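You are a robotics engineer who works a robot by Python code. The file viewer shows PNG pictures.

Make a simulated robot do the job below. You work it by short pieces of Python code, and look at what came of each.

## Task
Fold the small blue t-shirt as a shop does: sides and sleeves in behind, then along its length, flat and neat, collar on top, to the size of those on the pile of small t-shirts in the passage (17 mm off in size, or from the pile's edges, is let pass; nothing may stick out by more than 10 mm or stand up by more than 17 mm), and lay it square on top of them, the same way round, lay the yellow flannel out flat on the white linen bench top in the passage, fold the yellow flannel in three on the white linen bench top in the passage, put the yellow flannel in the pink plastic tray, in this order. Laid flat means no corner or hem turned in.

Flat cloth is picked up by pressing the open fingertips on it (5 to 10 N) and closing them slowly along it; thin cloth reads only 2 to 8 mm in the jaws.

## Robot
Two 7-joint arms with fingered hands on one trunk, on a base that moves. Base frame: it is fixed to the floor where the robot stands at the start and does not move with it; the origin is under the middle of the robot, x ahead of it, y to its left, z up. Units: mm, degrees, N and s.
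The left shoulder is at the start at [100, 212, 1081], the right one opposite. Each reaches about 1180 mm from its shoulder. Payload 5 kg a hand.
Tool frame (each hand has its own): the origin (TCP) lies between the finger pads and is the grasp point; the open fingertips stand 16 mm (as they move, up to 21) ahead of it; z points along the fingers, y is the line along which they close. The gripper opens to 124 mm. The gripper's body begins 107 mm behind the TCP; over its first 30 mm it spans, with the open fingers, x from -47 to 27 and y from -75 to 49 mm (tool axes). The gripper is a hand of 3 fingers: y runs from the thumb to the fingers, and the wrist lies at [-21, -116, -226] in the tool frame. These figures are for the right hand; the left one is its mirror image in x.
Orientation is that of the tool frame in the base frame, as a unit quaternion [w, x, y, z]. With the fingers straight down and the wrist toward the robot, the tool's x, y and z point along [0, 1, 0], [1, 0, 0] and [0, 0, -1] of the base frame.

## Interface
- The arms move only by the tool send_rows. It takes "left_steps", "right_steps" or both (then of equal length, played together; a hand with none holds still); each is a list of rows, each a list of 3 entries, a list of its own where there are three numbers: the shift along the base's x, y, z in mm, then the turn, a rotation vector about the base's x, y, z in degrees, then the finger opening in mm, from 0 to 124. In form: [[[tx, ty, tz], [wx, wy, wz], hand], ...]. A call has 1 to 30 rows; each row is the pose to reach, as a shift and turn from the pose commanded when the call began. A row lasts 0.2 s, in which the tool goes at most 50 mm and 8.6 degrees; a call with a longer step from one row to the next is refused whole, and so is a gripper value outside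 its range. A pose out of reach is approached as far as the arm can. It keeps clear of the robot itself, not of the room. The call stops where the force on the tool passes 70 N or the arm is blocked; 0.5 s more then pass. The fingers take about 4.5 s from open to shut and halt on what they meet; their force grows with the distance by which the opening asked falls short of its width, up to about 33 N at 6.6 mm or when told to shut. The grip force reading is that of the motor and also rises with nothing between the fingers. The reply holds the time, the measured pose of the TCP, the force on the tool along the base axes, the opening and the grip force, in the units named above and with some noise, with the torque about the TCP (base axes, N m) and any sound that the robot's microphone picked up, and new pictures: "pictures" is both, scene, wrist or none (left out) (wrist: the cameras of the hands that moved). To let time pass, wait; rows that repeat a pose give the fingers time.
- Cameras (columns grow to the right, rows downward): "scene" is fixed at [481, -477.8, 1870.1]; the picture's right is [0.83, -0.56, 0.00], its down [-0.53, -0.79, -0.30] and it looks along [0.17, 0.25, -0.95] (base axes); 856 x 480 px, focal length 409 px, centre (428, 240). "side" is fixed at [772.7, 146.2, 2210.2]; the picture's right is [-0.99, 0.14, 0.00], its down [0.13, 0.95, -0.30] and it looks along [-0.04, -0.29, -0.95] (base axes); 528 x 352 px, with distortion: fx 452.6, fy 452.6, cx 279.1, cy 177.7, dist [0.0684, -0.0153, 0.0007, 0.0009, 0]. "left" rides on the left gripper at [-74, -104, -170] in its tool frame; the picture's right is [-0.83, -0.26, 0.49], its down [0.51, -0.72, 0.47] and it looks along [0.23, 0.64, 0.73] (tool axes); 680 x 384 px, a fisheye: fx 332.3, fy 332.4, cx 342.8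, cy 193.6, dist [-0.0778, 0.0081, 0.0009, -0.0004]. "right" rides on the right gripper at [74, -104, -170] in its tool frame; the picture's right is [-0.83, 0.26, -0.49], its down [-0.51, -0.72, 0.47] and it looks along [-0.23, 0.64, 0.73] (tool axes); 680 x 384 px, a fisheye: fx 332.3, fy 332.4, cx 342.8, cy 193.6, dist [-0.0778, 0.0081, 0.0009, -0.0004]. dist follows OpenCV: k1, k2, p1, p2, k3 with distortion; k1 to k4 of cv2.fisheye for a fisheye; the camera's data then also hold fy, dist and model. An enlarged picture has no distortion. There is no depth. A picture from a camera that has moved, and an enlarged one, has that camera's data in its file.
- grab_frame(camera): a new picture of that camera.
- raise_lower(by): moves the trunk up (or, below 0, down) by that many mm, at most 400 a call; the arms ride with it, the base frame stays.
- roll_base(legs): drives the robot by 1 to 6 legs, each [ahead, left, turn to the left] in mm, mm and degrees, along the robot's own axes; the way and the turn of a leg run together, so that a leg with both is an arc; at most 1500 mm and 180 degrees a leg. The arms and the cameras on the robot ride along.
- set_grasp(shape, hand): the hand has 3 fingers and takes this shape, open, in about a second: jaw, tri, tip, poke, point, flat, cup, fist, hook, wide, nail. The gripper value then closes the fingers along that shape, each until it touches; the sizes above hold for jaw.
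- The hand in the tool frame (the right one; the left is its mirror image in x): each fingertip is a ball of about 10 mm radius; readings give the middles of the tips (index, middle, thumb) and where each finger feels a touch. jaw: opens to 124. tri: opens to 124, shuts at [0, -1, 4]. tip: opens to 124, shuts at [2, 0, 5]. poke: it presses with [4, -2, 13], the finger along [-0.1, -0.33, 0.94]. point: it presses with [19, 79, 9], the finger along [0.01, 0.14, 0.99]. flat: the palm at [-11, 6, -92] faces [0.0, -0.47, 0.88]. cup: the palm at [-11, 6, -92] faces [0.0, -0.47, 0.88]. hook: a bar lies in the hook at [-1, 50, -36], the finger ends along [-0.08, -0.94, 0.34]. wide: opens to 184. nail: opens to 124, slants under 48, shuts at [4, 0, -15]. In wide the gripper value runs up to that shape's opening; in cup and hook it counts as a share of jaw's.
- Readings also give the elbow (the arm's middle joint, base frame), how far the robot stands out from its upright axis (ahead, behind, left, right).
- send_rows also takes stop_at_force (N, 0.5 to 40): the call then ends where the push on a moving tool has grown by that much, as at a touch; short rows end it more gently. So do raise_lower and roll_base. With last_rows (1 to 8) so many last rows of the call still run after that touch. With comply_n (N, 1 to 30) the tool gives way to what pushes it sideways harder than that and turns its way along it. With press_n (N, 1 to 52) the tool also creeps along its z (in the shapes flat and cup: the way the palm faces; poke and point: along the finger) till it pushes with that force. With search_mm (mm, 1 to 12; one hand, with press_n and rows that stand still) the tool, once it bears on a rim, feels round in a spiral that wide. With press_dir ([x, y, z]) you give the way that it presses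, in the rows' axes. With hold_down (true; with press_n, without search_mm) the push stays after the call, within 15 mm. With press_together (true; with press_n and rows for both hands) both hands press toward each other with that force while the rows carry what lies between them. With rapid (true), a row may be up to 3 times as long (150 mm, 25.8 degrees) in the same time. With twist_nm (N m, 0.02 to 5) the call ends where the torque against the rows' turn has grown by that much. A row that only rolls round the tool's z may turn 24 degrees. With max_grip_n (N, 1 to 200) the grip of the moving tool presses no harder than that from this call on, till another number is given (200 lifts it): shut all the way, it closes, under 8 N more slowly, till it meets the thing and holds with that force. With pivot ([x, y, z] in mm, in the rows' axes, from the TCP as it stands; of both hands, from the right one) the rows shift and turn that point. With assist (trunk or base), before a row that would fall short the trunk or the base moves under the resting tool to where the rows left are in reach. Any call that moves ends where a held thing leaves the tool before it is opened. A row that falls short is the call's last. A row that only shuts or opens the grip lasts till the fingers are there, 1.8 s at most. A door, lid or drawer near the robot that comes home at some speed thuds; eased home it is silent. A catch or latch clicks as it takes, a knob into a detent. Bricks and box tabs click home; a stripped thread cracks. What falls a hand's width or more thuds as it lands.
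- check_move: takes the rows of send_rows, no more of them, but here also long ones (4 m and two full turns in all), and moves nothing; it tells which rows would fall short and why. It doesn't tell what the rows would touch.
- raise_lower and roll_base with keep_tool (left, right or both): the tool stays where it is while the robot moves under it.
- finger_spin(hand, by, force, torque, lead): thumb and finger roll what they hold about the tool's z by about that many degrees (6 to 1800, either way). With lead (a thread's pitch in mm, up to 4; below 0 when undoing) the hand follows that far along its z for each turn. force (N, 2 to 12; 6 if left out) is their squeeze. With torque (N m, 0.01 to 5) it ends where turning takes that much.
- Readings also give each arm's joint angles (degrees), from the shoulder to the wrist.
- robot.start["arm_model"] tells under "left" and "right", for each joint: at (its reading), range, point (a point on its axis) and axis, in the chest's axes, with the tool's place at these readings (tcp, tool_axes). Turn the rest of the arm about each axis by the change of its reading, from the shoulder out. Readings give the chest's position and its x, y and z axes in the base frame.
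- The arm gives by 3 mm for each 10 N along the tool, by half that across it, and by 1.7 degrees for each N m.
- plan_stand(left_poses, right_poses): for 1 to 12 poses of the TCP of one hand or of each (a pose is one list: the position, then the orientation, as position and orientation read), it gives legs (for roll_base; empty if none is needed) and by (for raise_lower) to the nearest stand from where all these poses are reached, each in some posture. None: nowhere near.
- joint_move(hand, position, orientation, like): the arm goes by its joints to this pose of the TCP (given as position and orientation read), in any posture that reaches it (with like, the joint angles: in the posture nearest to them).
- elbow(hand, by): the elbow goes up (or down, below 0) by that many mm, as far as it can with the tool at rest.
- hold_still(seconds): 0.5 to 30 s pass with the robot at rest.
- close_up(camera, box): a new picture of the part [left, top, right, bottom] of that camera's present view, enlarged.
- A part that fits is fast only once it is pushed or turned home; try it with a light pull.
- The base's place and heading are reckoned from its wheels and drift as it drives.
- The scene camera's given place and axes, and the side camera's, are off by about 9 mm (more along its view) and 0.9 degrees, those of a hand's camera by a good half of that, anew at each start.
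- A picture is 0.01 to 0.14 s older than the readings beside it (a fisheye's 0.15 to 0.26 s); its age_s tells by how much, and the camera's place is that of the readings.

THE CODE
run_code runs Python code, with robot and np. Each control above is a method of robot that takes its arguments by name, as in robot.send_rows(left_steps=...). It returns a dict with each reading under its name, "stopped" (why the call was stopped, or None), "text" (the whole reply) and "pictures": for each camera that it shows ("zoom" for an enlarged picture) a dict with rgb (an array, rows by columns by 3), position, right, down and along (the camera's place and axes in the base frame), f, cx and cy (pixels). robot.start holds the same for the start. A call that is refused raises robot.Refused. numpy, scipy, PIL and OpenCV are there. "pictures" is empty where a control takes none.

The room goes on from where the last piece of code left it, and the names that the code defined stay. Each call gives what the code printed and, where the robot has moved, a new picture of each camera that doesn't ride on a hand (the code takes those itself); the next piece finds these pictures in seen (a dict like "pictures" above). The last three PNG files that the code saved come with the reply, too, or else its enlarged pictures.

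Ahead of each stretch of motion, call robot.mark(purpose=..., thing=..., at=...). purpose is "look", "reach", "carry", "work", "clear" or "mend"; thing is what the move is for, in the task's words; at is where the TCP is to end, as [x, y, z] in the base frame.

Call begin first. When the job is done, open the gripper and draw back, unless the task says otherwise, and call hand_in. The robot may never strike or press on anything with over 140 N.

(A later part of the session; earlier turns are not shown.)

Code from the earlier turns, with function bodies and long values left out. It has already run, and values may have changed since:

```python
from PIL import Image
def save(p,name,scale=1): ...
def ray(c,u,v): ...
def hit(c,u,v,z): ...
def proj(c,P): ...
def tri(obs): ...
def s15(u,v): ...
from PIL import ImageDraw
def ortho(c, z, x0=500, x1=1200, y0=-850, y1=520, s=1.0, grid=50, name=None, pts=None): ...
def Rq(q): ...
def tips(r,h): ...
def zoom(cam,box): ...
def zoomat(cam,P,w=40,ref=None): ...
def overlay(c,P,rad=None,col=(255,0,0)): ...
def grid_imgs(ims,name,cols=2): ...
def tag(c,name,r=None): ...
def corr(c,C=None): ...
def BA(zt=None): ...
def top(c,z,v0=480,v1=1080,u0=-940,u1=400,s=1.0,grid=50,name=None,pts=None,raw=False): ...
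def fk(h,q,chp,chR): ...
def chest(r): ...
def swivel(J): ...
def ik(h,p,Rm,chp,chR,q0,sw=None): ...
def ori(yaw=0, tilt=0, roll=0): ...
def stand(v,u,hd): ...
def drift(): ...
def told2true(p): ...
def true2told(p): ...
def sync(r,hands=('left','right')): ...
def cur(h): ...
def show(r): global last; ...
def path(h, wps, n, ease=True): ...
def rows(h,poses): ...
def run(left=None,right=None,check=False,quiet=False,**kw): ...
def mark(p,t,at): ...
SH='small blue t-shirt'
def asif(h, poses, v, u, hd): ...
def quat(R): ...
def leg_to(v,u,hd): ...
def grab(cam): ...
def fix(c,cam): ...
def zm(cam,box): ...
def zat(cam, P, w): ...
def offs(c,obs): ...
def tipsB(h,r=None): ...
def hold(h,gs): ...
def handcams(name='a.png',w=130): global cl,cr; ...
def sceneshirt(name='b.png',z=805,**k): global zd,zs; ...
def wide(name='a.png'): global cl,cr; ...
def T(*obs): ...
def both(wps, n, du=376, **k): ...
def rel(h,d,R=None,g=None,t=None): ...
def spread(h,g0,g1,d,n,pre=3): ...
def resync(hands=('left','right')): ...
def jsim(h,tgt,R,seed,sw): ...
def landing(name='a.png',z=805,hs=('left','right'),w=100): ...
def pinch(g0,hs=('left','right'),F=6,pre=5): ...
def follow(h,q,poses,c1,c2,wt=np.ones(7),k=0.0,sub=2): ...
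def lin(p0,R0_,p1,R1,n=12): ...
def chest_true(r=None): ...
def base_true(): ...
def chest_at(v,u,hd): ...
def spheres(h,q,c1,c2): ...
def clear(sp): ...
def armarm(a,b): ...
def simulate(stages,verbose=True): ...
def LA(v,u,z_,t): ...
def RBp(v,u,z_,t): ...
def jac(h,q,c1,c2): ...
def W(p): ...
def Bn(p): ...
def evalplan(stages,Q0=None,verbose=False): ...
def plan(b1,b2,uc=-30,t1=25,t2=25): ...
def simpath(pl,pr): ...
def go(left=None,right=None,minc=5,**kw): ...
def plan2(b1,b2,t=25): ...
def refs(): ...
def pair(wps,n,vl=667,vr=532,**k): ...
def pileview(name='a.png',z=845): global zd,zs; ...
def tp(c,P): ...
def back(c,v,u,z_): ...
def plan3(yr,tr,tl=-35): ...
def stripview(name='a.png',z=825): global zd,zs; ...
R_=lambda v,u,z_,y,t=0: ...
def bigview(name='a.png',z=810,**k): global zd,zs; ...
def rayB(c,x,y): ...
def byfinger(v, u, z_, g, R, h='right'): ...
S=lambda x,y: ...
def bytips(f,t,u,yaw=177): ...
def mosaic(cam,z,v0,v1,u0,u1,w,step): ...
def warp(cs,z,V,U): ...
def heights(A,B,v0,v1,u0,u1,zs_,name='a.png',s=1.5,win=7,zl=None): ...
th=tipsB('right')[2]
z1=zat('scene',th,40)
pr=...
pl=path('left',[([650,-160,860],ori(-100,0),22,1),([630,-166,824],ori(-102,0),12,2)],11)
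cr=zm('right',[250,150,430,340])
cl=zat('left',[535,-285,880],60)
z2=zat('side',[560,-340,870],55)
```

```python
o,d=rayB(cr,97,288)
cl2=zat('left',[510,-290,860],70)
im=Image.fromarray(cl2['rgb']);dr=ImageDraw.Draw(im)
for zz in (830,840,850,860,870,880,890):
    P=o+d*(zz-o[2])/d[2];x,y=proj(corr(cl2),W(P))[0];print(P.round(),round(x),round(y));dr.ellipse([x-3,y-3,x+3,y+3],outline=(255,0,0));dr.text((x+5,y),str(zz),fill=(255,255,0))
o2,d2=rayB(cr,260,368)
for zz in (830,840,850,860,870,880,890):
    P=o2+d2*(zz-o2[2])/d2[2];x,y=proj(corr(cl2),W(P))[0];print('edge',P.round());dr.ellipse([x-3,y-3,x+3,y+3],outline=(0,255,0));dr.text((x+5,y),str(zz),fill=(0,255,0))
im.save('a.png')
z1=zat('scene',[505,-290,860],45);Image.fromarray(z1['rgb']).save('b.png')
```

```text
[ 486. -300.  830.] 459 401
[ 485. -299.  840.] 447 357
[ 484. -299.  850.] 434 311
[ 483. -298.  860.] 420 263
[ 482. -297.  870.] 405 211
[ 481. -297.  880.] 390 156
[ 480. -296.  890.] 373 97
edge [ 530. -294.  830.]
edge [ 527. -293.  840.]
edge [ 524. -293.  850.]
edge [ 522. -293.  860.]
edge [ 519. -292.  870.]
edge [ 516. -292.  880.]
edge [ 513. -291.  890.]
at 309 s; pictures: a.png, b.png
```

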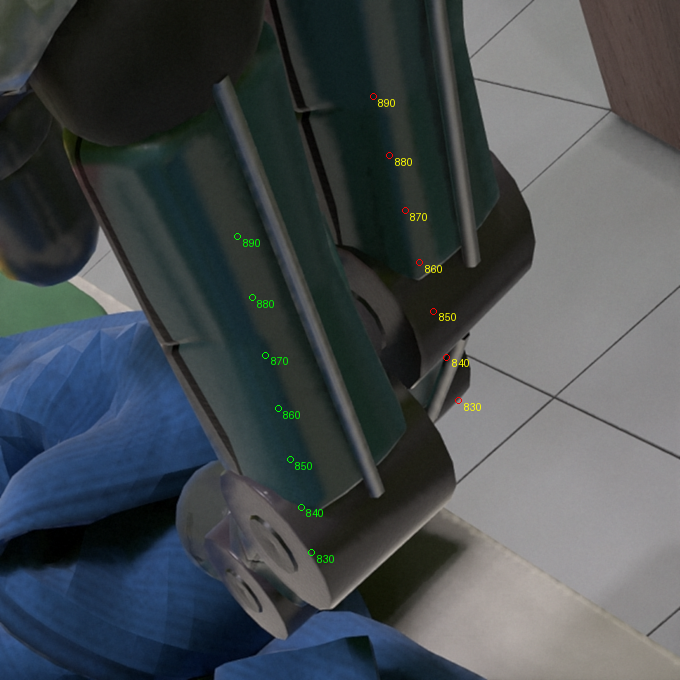

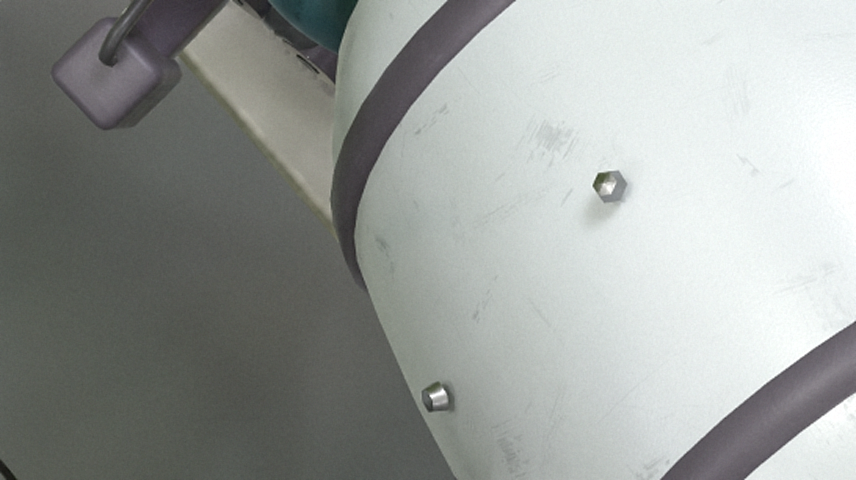

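```python
mark('mend',SH,[498,-308,847])
pr=path('right',[([505,-262,878],ori(96,-38),44,1),([497,-275,853],ori(96,-45),40,2),([498,-308,847],ori(96,-45),40,3)],12)
p,R,g=cur('left')
pl=path('left',[([630,-165,815.5],R,12,1),([630,-165,815.5],R,12,3)],12)
r=go(left=pl,right=pr);print(tipsB('right').round())
cr=zm('right',[250,150,430,340]);Image.fromarray(cr['rgb']).save('a.png')
cl=zat('left',[505,-305,850],55);Image.fromarray(cl['rgb']).save('b.png')
```

```text
sim left [-19  53  66 135 107 -83 -49] err 0 (45, 'elbow/Lwall')
sim right [149 -19 -99 111 104 -76 -10] err 0 (65, 'knuck/bench')
sim arm-arm (43, 'knuck/knuck')
t 311.8 stopped None
  left [ 629.8 -165.4  818.1] F [-0.2  1.   7.8] w 12.2 g 0.0 elb [379. 249. 922.] sw 70 [-19  53  66 135 107 -83 -49]
  right [ 497.4 -307.5  847.1] F [ 0.5  2.1 -2.3] w 40.7 g 0.0 elb [ 463. -667. 1132.] sw -98 [133 -17 -92 112  93 -92  -8]
   {"left joints allow a turn about the tool's z of": [120.0, -30.0], "right joints allow a turn about the tool's z of": [0.0, -40.0]}
[[ 487. -292.  823.]
 [ 511. -288.  822.]
 [ 500. -333.  867.]]
at 312 s; pictures: scene, side, a.png, b.png
```

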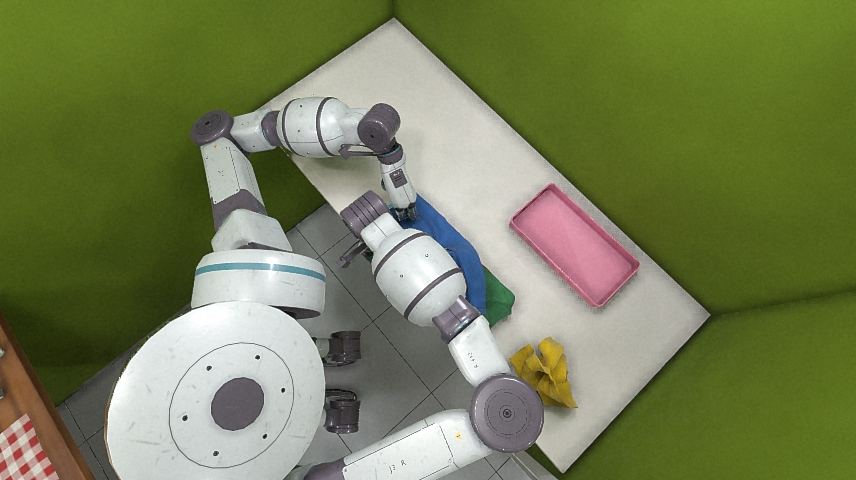

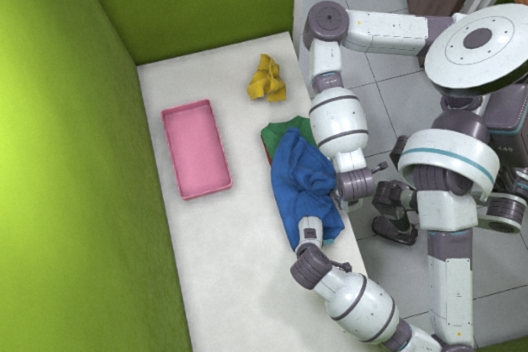

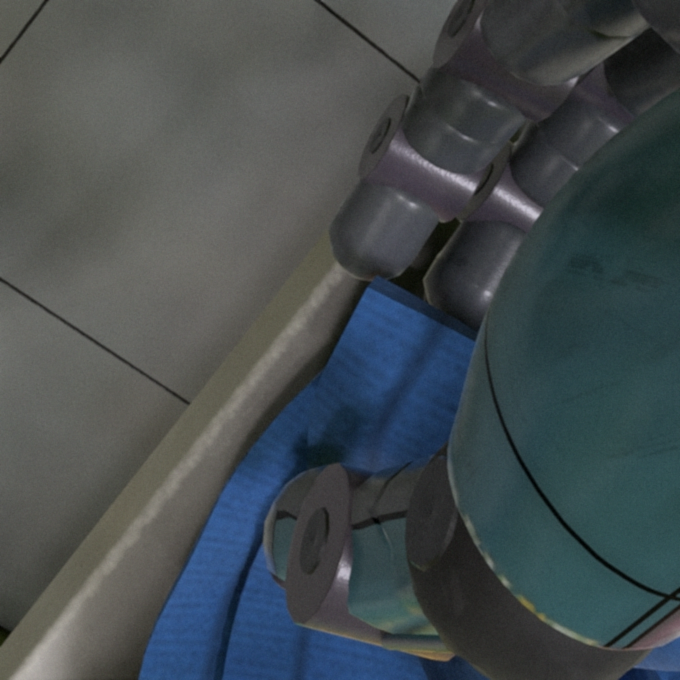

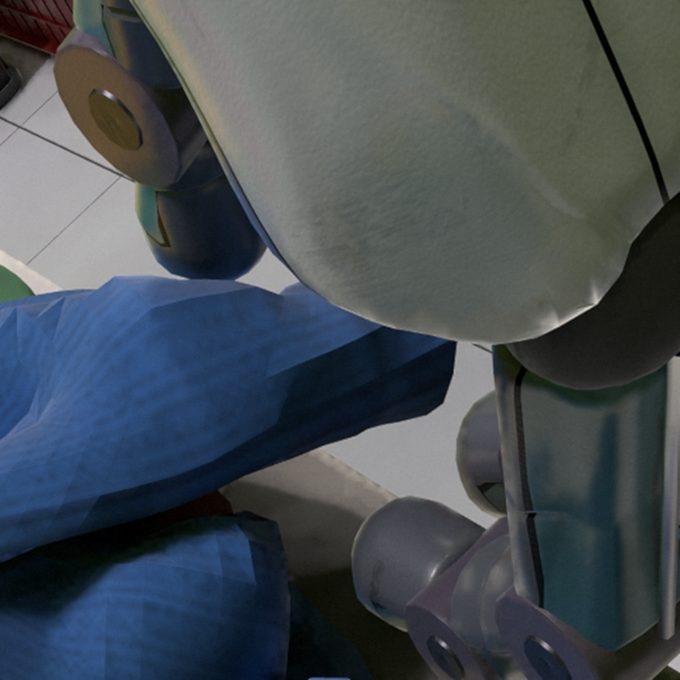

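```python
p,R,g=cur('right')
pr=[(p+np.array([dv,du,dz]),R,gg) for dv,du,dz,gg in [(2,-3,0,36),(3,-6,0,31),(3,-7,0,26),(3,-7,0,20),(3,-7,0,14),(3,-7,0,8),(3,-7,0,2),(3,-7,0,0),(3,-7,0,0)]]
r=go(right=pr)
mark('mend',SH,[490,-530,900])
pr=path('right',[([488,-360,880],ori(118,-42),0,1),([472,-450,890],ori(150,-36),0,2.2),([480,-530,895],ori(174,-30),0,3.3)],22)
r=go(right=pr)
zd=zat('side',[600,-350,830],100);zs=zat('scene',[600,-350,830],125)
kk=dict(v0=440,v1=740,u0=-620,u1=-90,s=2,grid=20)
grid_imgs([top(zd,840,**kk),top(zs,840,**kk)],'a.png',1)
cr=zm('right',[210,130,470,384]);Image.fromarray(cr['rgb']).save('b.png')
cl=zm('left',[230,40,520,330]);Image.fromarray(cl['rgb']).save('c.png')
```

```text
sim right [133 -16 -92 111  93 -92  -8] err 0 (65, 'knuck/bench')
sim arm-arm (69, 'knuck/knuck')
t 314.6 stopped None
  left [ 629.8 -165.1  818.1] F [-0.2  2.6  8.4] w 12.7 g 0.1 elb [379. 249. 921.] sw 70 [-19  53  66 135 107 -83 -49]
  right [ 501.4 -314.9  847.2] F [ 0.9  2.4 -2.3] w 5.5 g 32.8 elb [ 461. -673. 1132.] sw -98 [133 -16 -92 112  93 -92  -8]
   {'left_mean force': [0.24, 2.3, 8.58], 'right_mean force': [0.36, 2.22, -1.99], "right joints allow a turn about the tool's z of": [10.0, -40.0]}
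sim right [ 127   19  -81  129  103  -98 -103] err 0 (42, 'elbow/Rwall')
sim arm-arm (73, 'knuck/knuck')
t 319.6 stopped None
  left [ 630.  -165.3  818.2] F [0.6 1.6 8.3] w 12.5 g 0.1 elb [379. 249. 921.] sw 70 [-19  53  66 135 107 -83 -49]
  right [ 480.  -529.9  895.4] F [ 0.5  1.4 -0.9] w 4.9 g 33.4 elb [ 284. -910. 1114.] sw -89 [ 130   19  -84  129  104  -95 -104]
   {"right joints allow a turn about the tool's z of": [100.0, -90.0]}
at 320 s; pictures: scene, side, a.png, b.png, c.png
```

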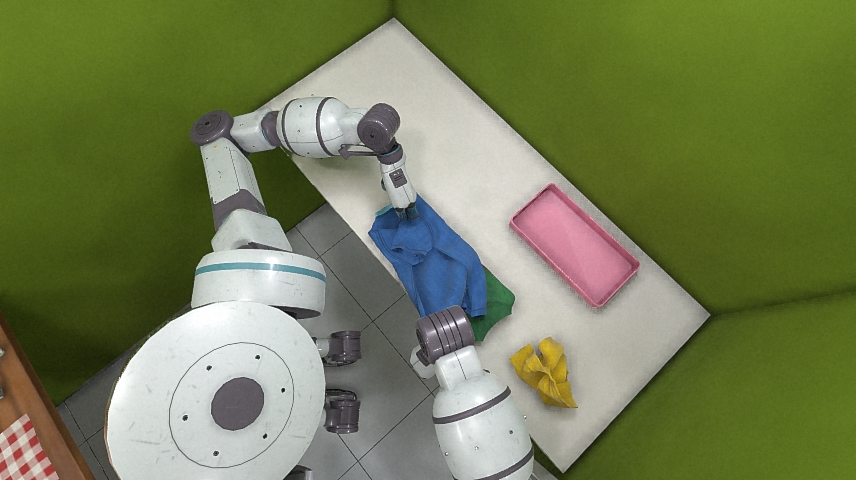

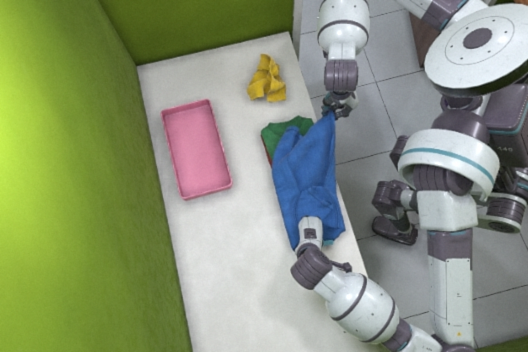

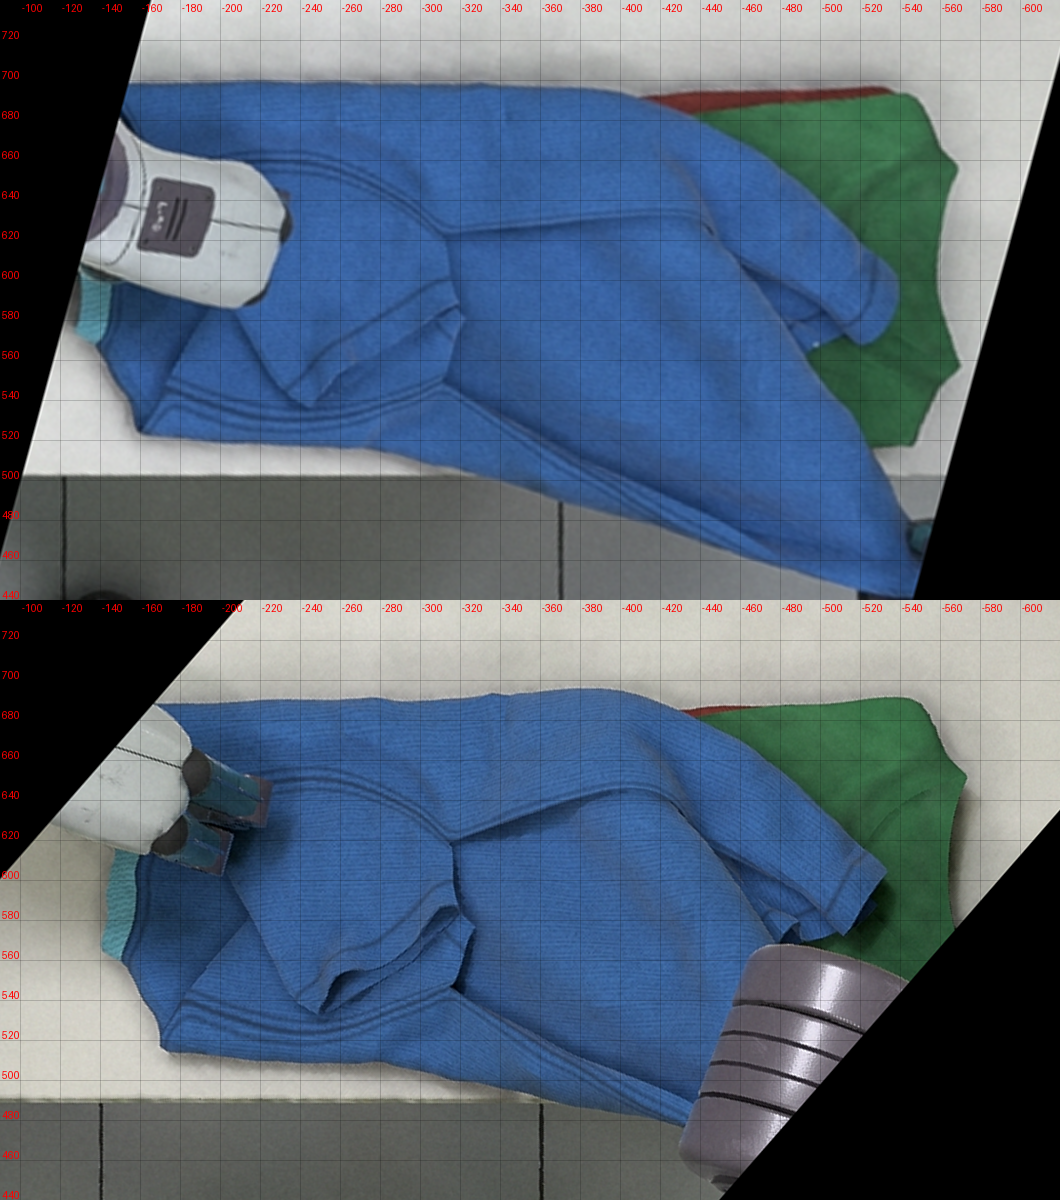

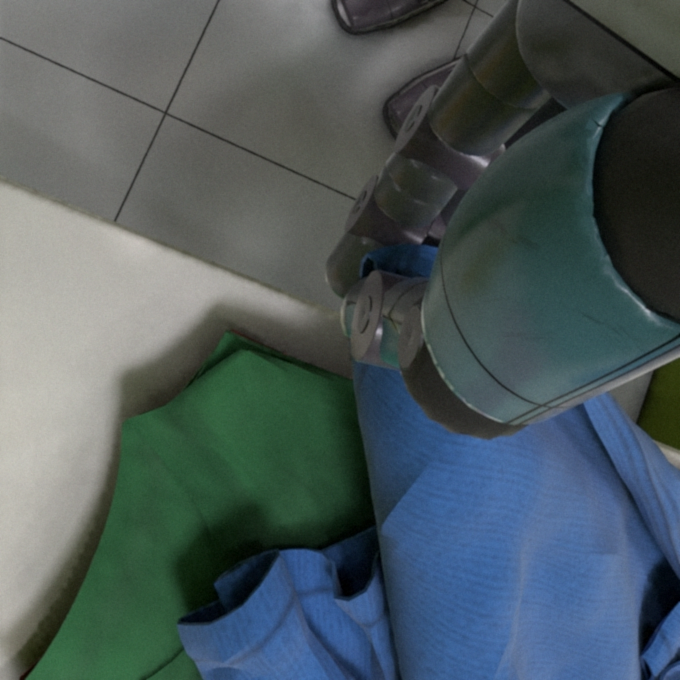

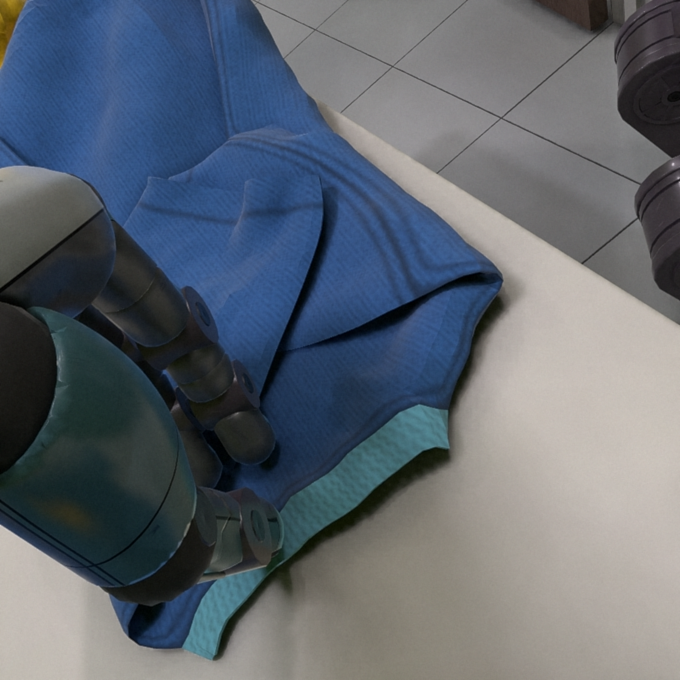

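```python
cr=zat('right',[585,-510,855],42);Image.fromarray(cr['rgb']).save('a.png')
z2=zat('side',[590,-500,855],44);Image.fromarray(z2['rgb']).resize((1056,708),Image.LANCZOS).save('b.png')
z1=zat('scene',[595,-505,855],36);Image.fromarray(z1['rgb']).save('c.png')
```

```text
at 320 s; pictures: a.png, b.png, c.png
```

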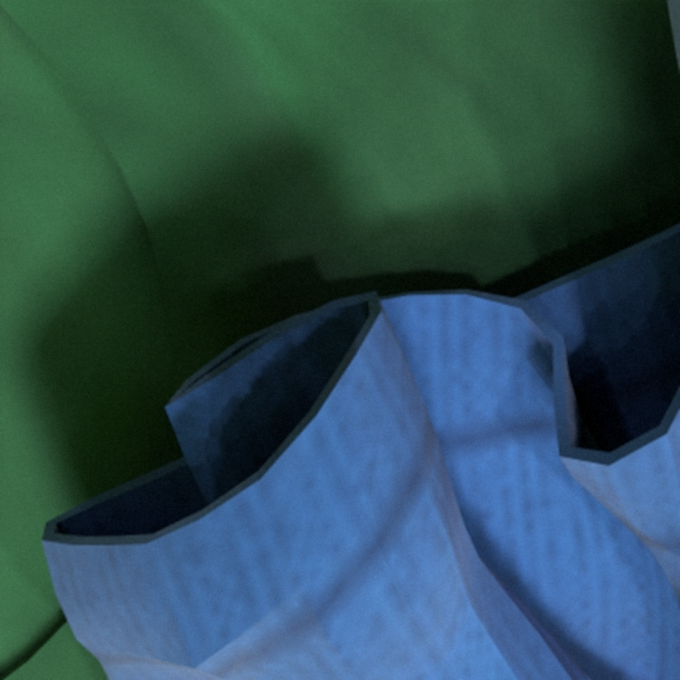

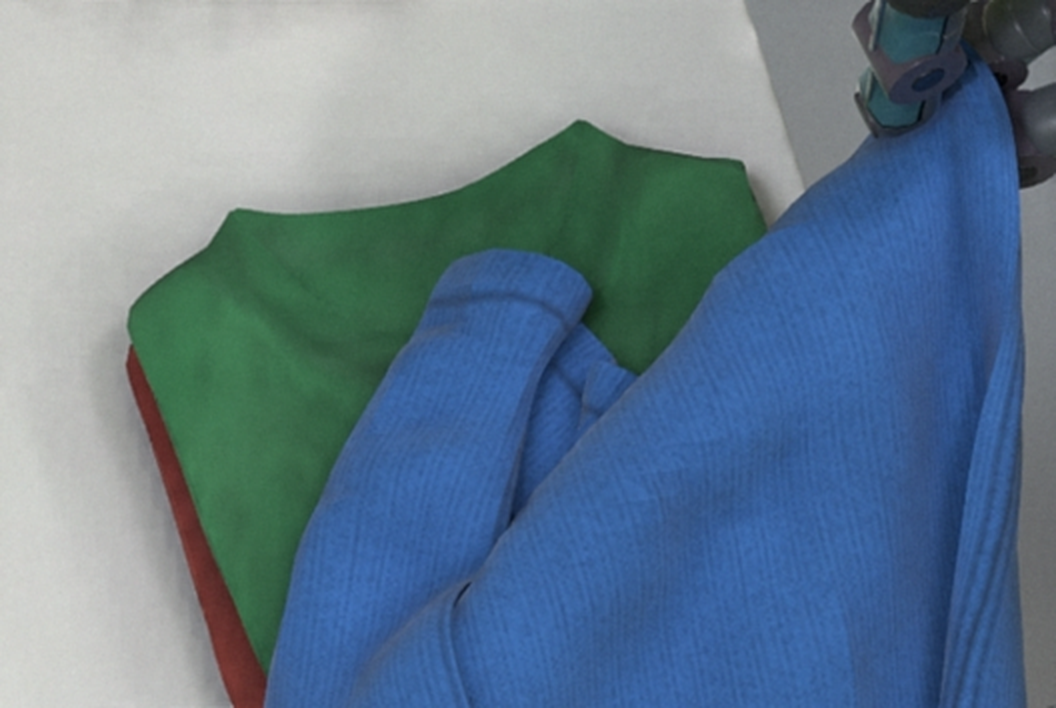

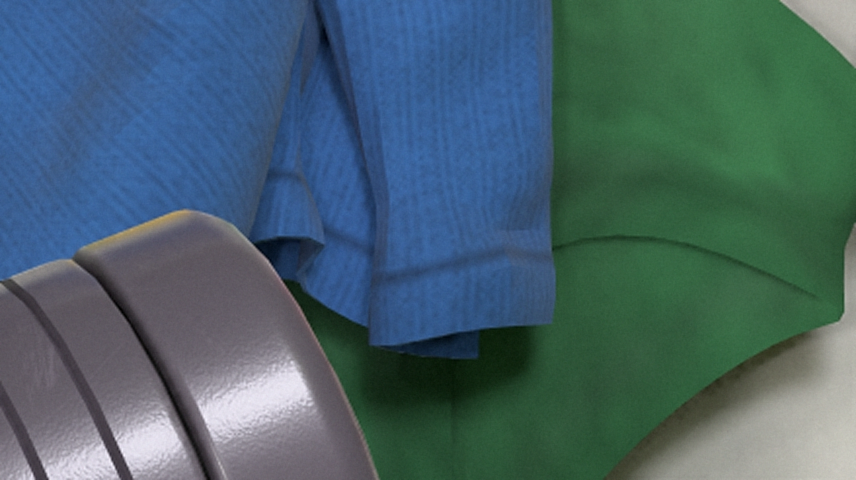

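```python
S=lambda x,y:(z2,x/2,y/2)
for nm,a,b in [('seam end',(377,295),(370,345)),('outer fold',(45,530),(553,322)),('inner fold',(167,407),(478,358)),('seam hemline',(437,450),(375,280)),('pleat',(565,455),(325,243)),('low',(520,300),(302,283))]:
    print(nm,T((cr,*a),(z1,*b)))
print(T((z1,370,345),S(590,290)),T((z1,553,322),S(447,265)))
for y,t in((-135,0),(-135,-15),(-120,0),(-120,-15),(-100,-15)):
    print(y,t)
    evalplan([dict(name='up',left=R_(640,-300,900,-105,0),right=R_(462,-522,893,174,-32)),dict(name='L',left=R_(582,-515,866,y,t))],verbose=False)
    w,e,Q_=evalplan([dict(name='up',left=R_(640,-300,900,-105,0),right=R_(462,-522,893,174,-32))])
    evalplan([dict(name='L',left=R_(582,-515,866,y,t),right=R_(462,-522,893,174,-32),n=8)],Q0=Q_,verbose=True)
```

```text
seam end (array([ 570.6, -512.7,  852.8]), [0.5, 0.5])
outer fold (array([ 603.8, -534.5,  846.9]), [0.4, 0.4])
inner fold (array([ 585.6, -529.7,  854.6]), [0.7, 0.7])
seam hemline (array([ 579.3, -503.8,  861.7]), [0.7, 0.7])
pleat (array([ 576.3, -491.1,  862.9]), [0.3, 0.3])
low (array([ 570.1, -493.4,  844.5]), [0.6, 0.6])
(array([ 570. , -512.7,  856.7]), [0.5, 0.5]) (array([ 604.1, -534.5,  846.2]), [0.5, 0.5])
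-135 0
L arm-arm (60, 'knuck/thumb')
     l [-24 117  57 127 124 -49 -48] err 0 (83, 'knuck/pile') elb [ 715  -16 1184]
     r [ 130   20  -84  132  103  -94 -100] err 0 (95, 'elbow/Rwall') elb [ 283 -911 1115]
-135 -15
L arm-arm (50, 'knuck/thumb')
     l [-23 124  58 129 113 -57 -33] err 0 (76, 'knuck/pile') elb [ 724  -71 1218]
     r [ 130   20  -84  132  103  -94 -100] err 0 (95, 'elbow/Rwall') elb [ 283 -911 1115]
-120 0
L arm-arm (65, 'knuck/thumb')
     l [-22 114  56 132 112 -44 -27] err 0 (83, 'knuck/pile') elb [ 706    6 1179]
     r [ 130   20  -84  132  103  -94 -100] err 0 (95, 'elbow/Rwall') elb [ 283 -911 1115]
-120 -15
L arm-arm (59, 'knuck/thumb')
     l [-22 123  58 131 106 -54 -15] err 0 (76, 'knuck/pile') elb [ 721  -59 1216]
     r [ 130   20  -84  132  103  -94 -100] err 0 (95, 'elbow/Rwall') elb [ 283 -911 1115]
-100 -15
L arm-arm (30, 'cam/cuff')
     l [-21 122  58 133  96 -54  11] err 0 (76, 'knuck/pile') elb [ 718  -48 1214]
     r [ 130   20  -84  132  103  -94 -100] err 0 (95, 'elbow/Rwall') elb [ 283 -911 1115]
at 320 s; pictures: none, as the robot has not moved
```

```python
mark('mend',SH,[588,-510,864])
pl=path('left',[([631,-166,850],ori(-103,0),16,0.8),([635,-260,910],ori(-108,-4),30,2),([610,-430,925],ori(-118,-14),44,3.6),([581,-520,888],ori(-123,-22),44,4.8),([588,-510,864],ori(-123,-22),44,5.6)],22,ease=False)
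pr=path('right',[([464,-523,893],ori(174,-32),0,1)],22)
r=go(left=pl,right=pr);print(tipsB('left').round())
cr=zat('right',[585,-510,855],52);Image.fromarray(cr['rgb']).save('a.png')
cl=zm('left',[230,130,450,350]);Image.fromarray(cl['rgb']).save('b.png')
```

```text
sim left [-25 126  62 129 104 -62 -15] err 0 (46, 'elbow/Lwall')
sim right [ 130   20  -84  132  103  -94 -101] err 0 (87, 'fore0/Rwall')
sim arm-arm (31, 'cam/wrist')
t 324.8 stopped None
  left [ 587.6 -510.   863.6] F [0.4 0.3 0.1] w 43.3 g 0.1 elb [ 730.  -86. 1210.] sw 106 [-25 126  62 129 104 -62 -15]
  right [ 464.6 -522.1  893. ] F [ 0.8  1.2 -0.9] w 4.9 g 33.2 elb [ 282. -912. 1112.] sw -89 [ 130   20  -83  132  102  -94 -100]
   {"left joints allow a turn about the tool's z of": [110.0, -50.0], "right joints allow a turn about the tool's z of": [90.0, -80.0]}
[[ 566. -529.  847.]
 [ 587. -542.  848.]
 [ 604. -485.  873.]]
at 325 s; pictures: scene, side, a.png, b.png
```

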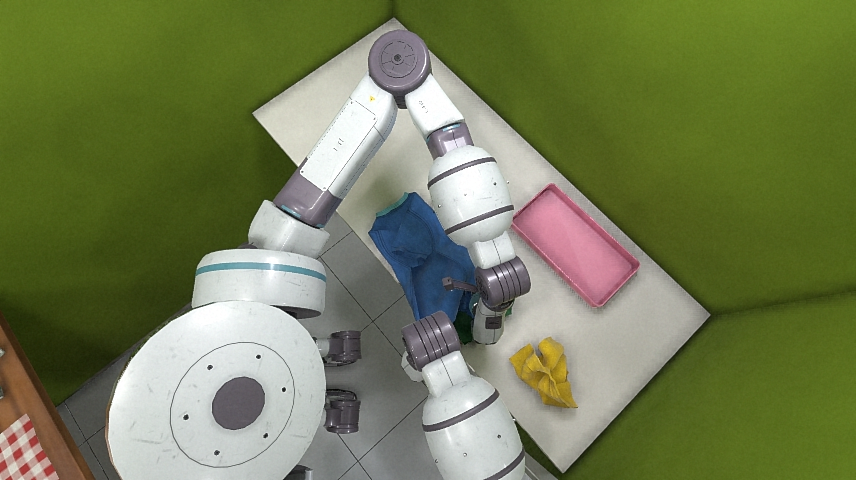

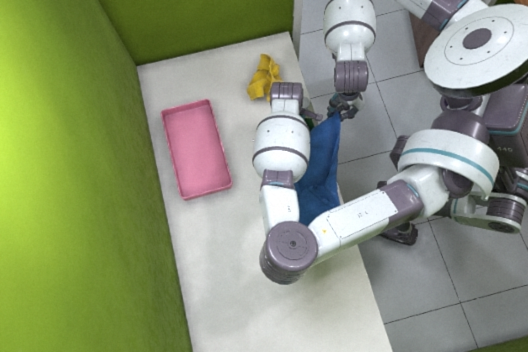

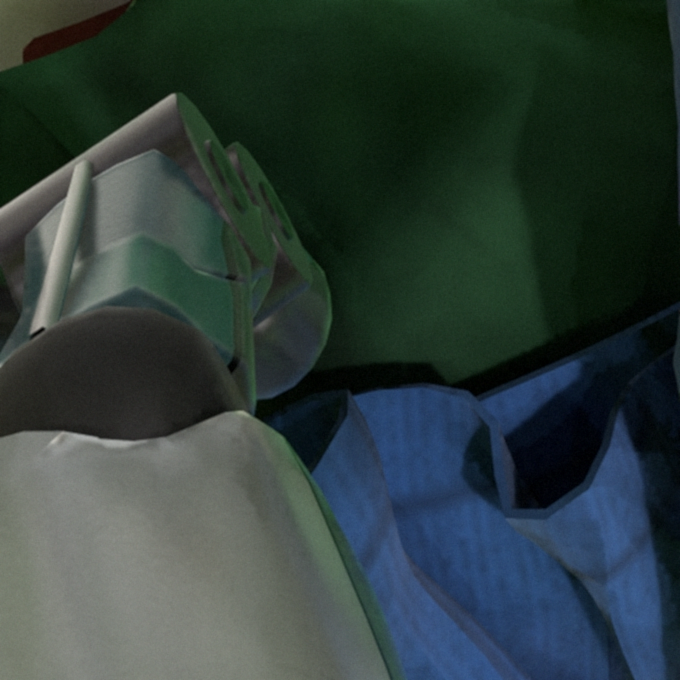

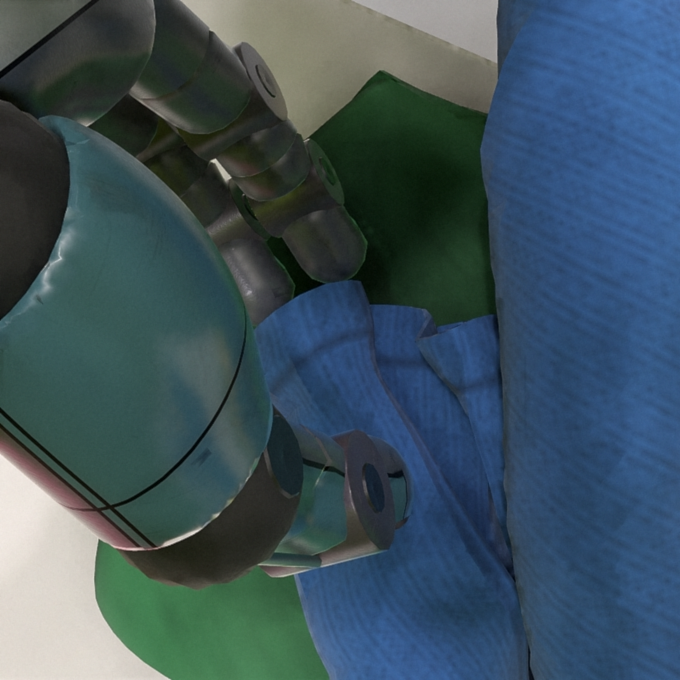

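```python
pl=path('left',[([591,-506,863],ori(-123,-25),36,1),([592,-507,859],ori(-123,-28),18,2.6),([591,-509,856],ori(-123,-30),0,4.2),([591,-509,856],ori(-123,-30),0,5)],11,ease=False)
r=go(left=pl);print(tipsB('left').round())
cl=zm('left',[230,130,450,350]);Image.fromarray(cl['rgb']).save('b.png')
cr=zat('right',[585,-510,855],52);Image.fromarray(cr['rgb']).save('a.png')
```

```text
sim left [-25 131  61 128 102 -67 -11] err 0 (53, 'knuck/pile')
sim arm-arm (32, 'cam/cuff')
t 327.1 stopped None
  left [ 590.6 -509.2  856.2] F [0.6 1.  0.6] w 10.6 g 32.8 elb [ 732. -125. 1229.] sw 110 [-24 131  60 128 103 -66 -11]
  right [ 464.7 -522.5  892.8] F [ 0.5  0.9 -0.8] w 4.9 g 33.0 elb [ 282. -912. 1112.] sw -89 [ 130   20  -83  132  102  -94 -101]
   {"left joints allow a turn about the tool's z of": [90.0, -40.0]}
[[ 579. -515.  846.]
 [ 599. -525.  848.]
 [ 591. -507.  859.]]
at 327 s; pictures: scene, side, b.png, a.png
```

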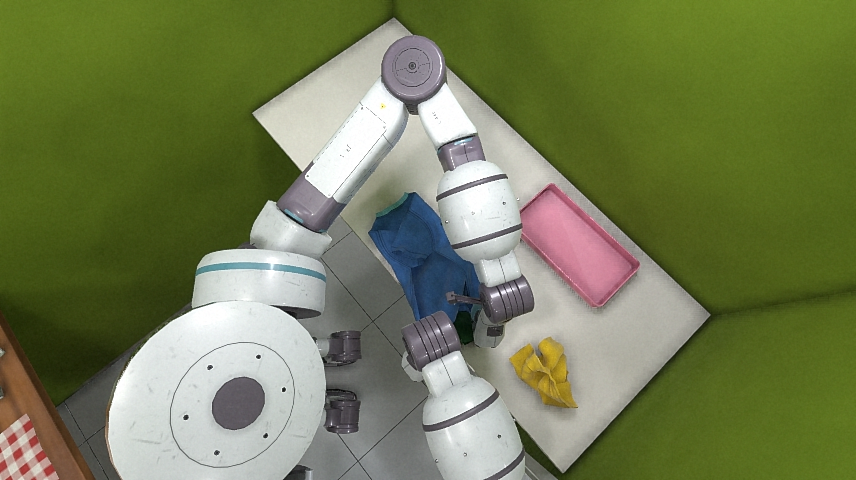

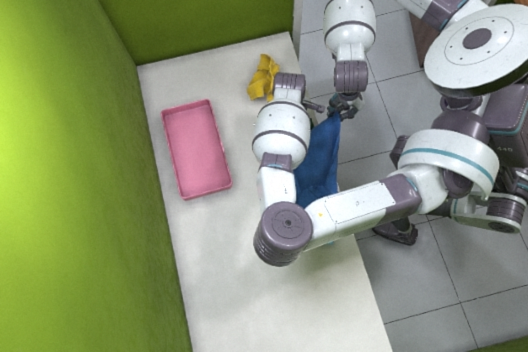

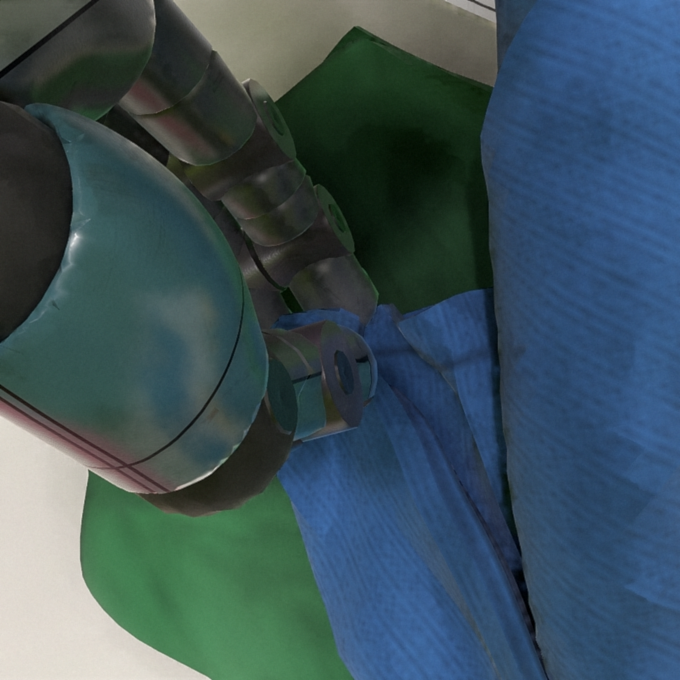

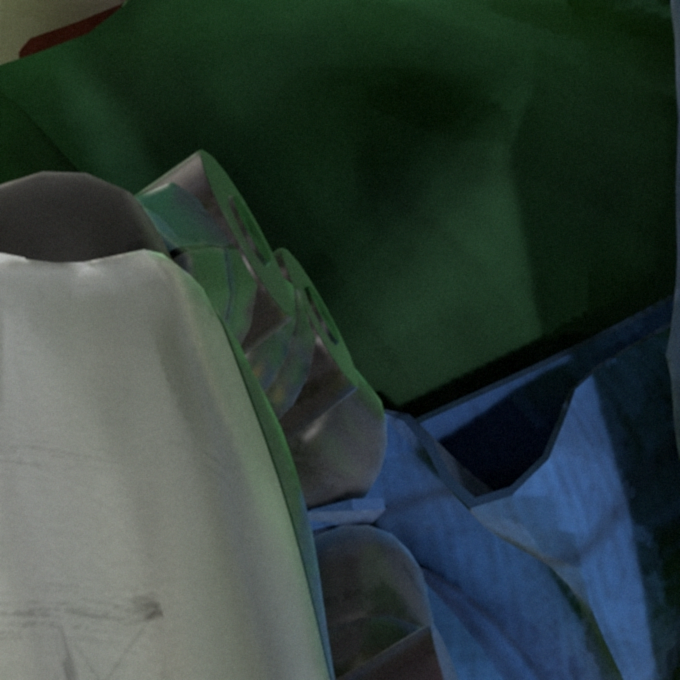

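```python
mark('mend',SH,[700,-535,892])
pl=path('left',[([610,-515,880],ori(-117,-27),0,1),([660,-530,895],ori(-104,-22),0,2),([700,-535,892],ori(-95,-18),0,3)],12)
pr=path('right',[([468,-526,893],ori(174,-32),0,1)],12)
r=go(left=pl,right=pr)
cr=zm('right',[130,130,450,384]);Image.fromarray(cr['rgb']).save('a.png')
cl=zm('left',[250,100,620,384]);Image.fromarray(cl['rgb']).save('b.png')
zd=zat('side',[600,-350,830],100);zs=zat('scene',[600,-350,830],125)
grid_imgs([top(zd,850,**kk),top(zs,850,**kk)],'c.png',1)
```

```text
sim left [-23 123  61 117 103 -61  -1] err 0 (58, 'knuck/pile')
sim right [ 130   20  -83  132  103  -95 -101] err 0 (93, 'fore0/Rwall')
sim arm-arm (32, 'cam/cuff')
t 330.0 stopped None
  left [ 700.7 -535.2  891. ] F [-0.3  0.9 -0.1] w 10.4 g 33.2 elb [ 724.  -60. 1210.] sw 105 [-23 123  60 117 103 -61  -1]
  right [ 467.9 -526.   892.6] F [ 0.8  0.9 -0.7] w 4.9 g 33.7 elb [ 280. -913. 1112.] sw -89 [ 130   20  -83  132  102  -94 -101]
   {"left joints allow a turn about the tool's z of": [120.0, -120.0], "right joints allow a turn about the tool's z of": [90.0, -80.0]}
at 330 s; pictures: scene, side, a.png, b.png, c.png
```

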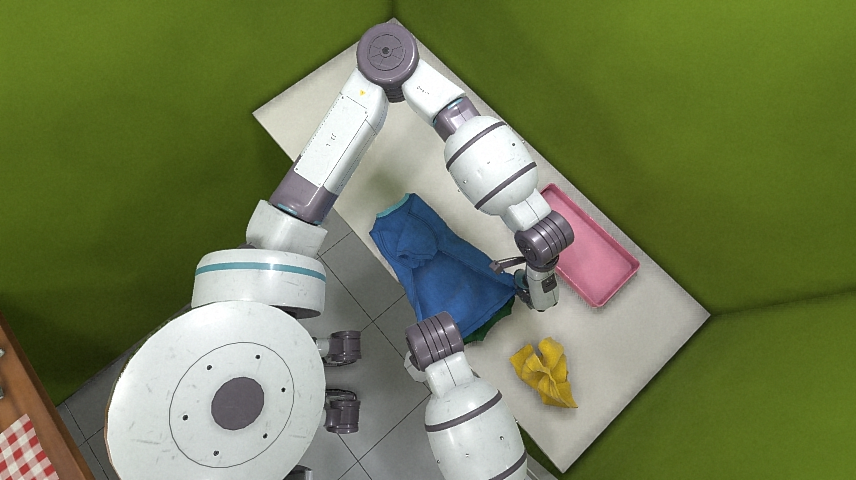

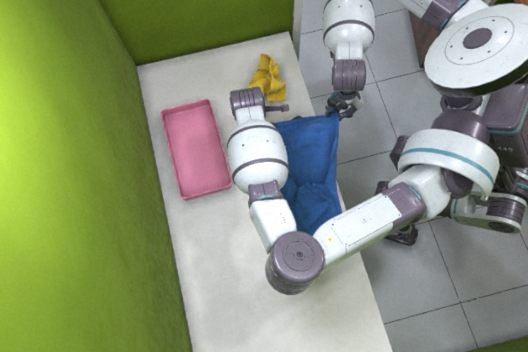

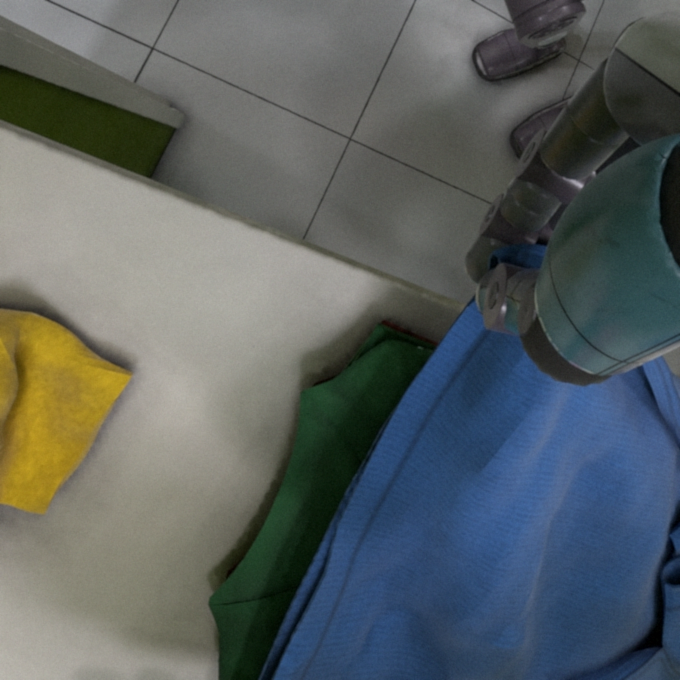

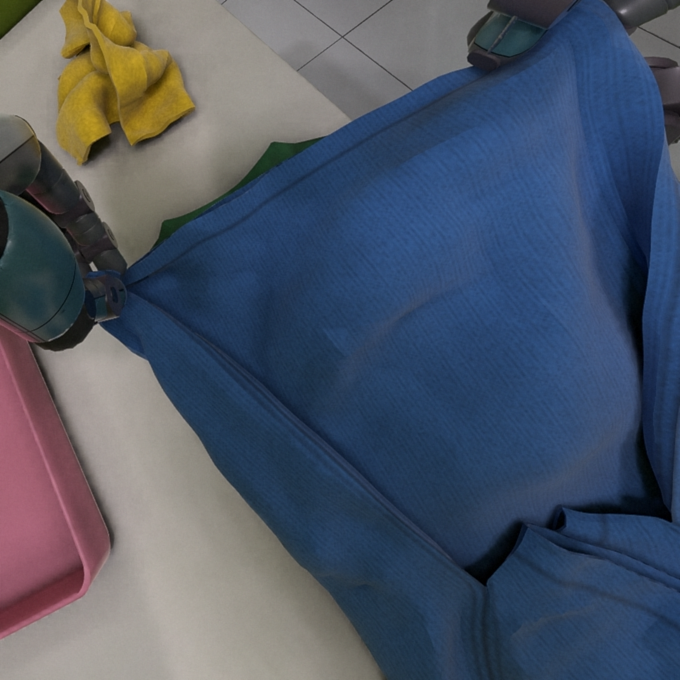

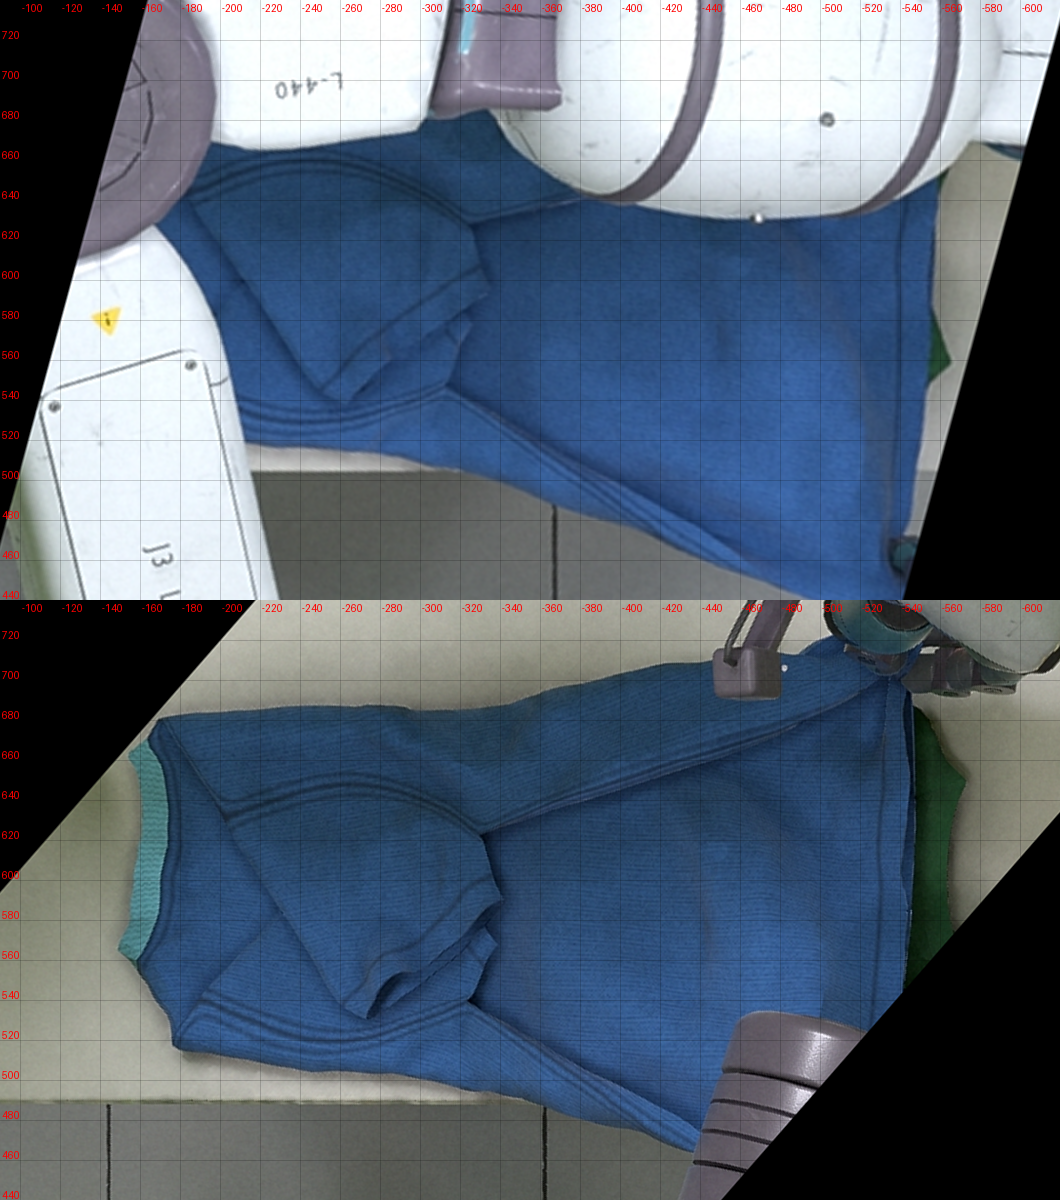

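```python
mark('carry',SH,[668,-539,857])
pl=path('left',[([682,-537,872],ori(-94,-24),0,1),([668,-539,857],ori(-92,-28),0,2)],7)
pr=path('right',[([450,-528,878],ori(174,-35),0,1),([440,-528,866],ori(174,-38),0,2)],7)
r=go(left=pl,right=pr)
cl=zm('left',[250,100,620,384]);Image.fromarray(cl['rgb']).save('b.png')
zs=zat('scene',[600,-420,830],95);Image.fromarray(top(zs,846,v0=440,v1=740,u0=-620,u1=-240,s=2.5,grid=20)).save('a.png')
```

```text
sim left [-24 130  58 118 101 -65   9] err 0 (58, 'knuck/pile')
sim right [128  23 -86 140  94 -92 -97] err 0 (94, 'fore0/Rwall')
sim arm-arm (106, 'cam/wrist')
t 332.1 stopped None
  left [ 668.  -538.9  857.4] F [0.9 1.2 1. ] w 10.4 g 33.1 elb [ 733. -118. 1224.] sw 110 [-25 130  58 117 102 -65   9]
  right [ 440.4 -528.5  865.9] F [ 0.8  1.2 -0.6] w 4.9 g 32.9 elb [ 261. -926. 1099.] sw -90 [128  23 -86 140  94 -91 -97]
   {"left joints allow a turn about the tool's z of": [110.0, -100.0], "right joints allow a turn about the tool's z of": [60.0, -50.0]}
at 332 s; pictures: scene, side, b.png, a.png
```

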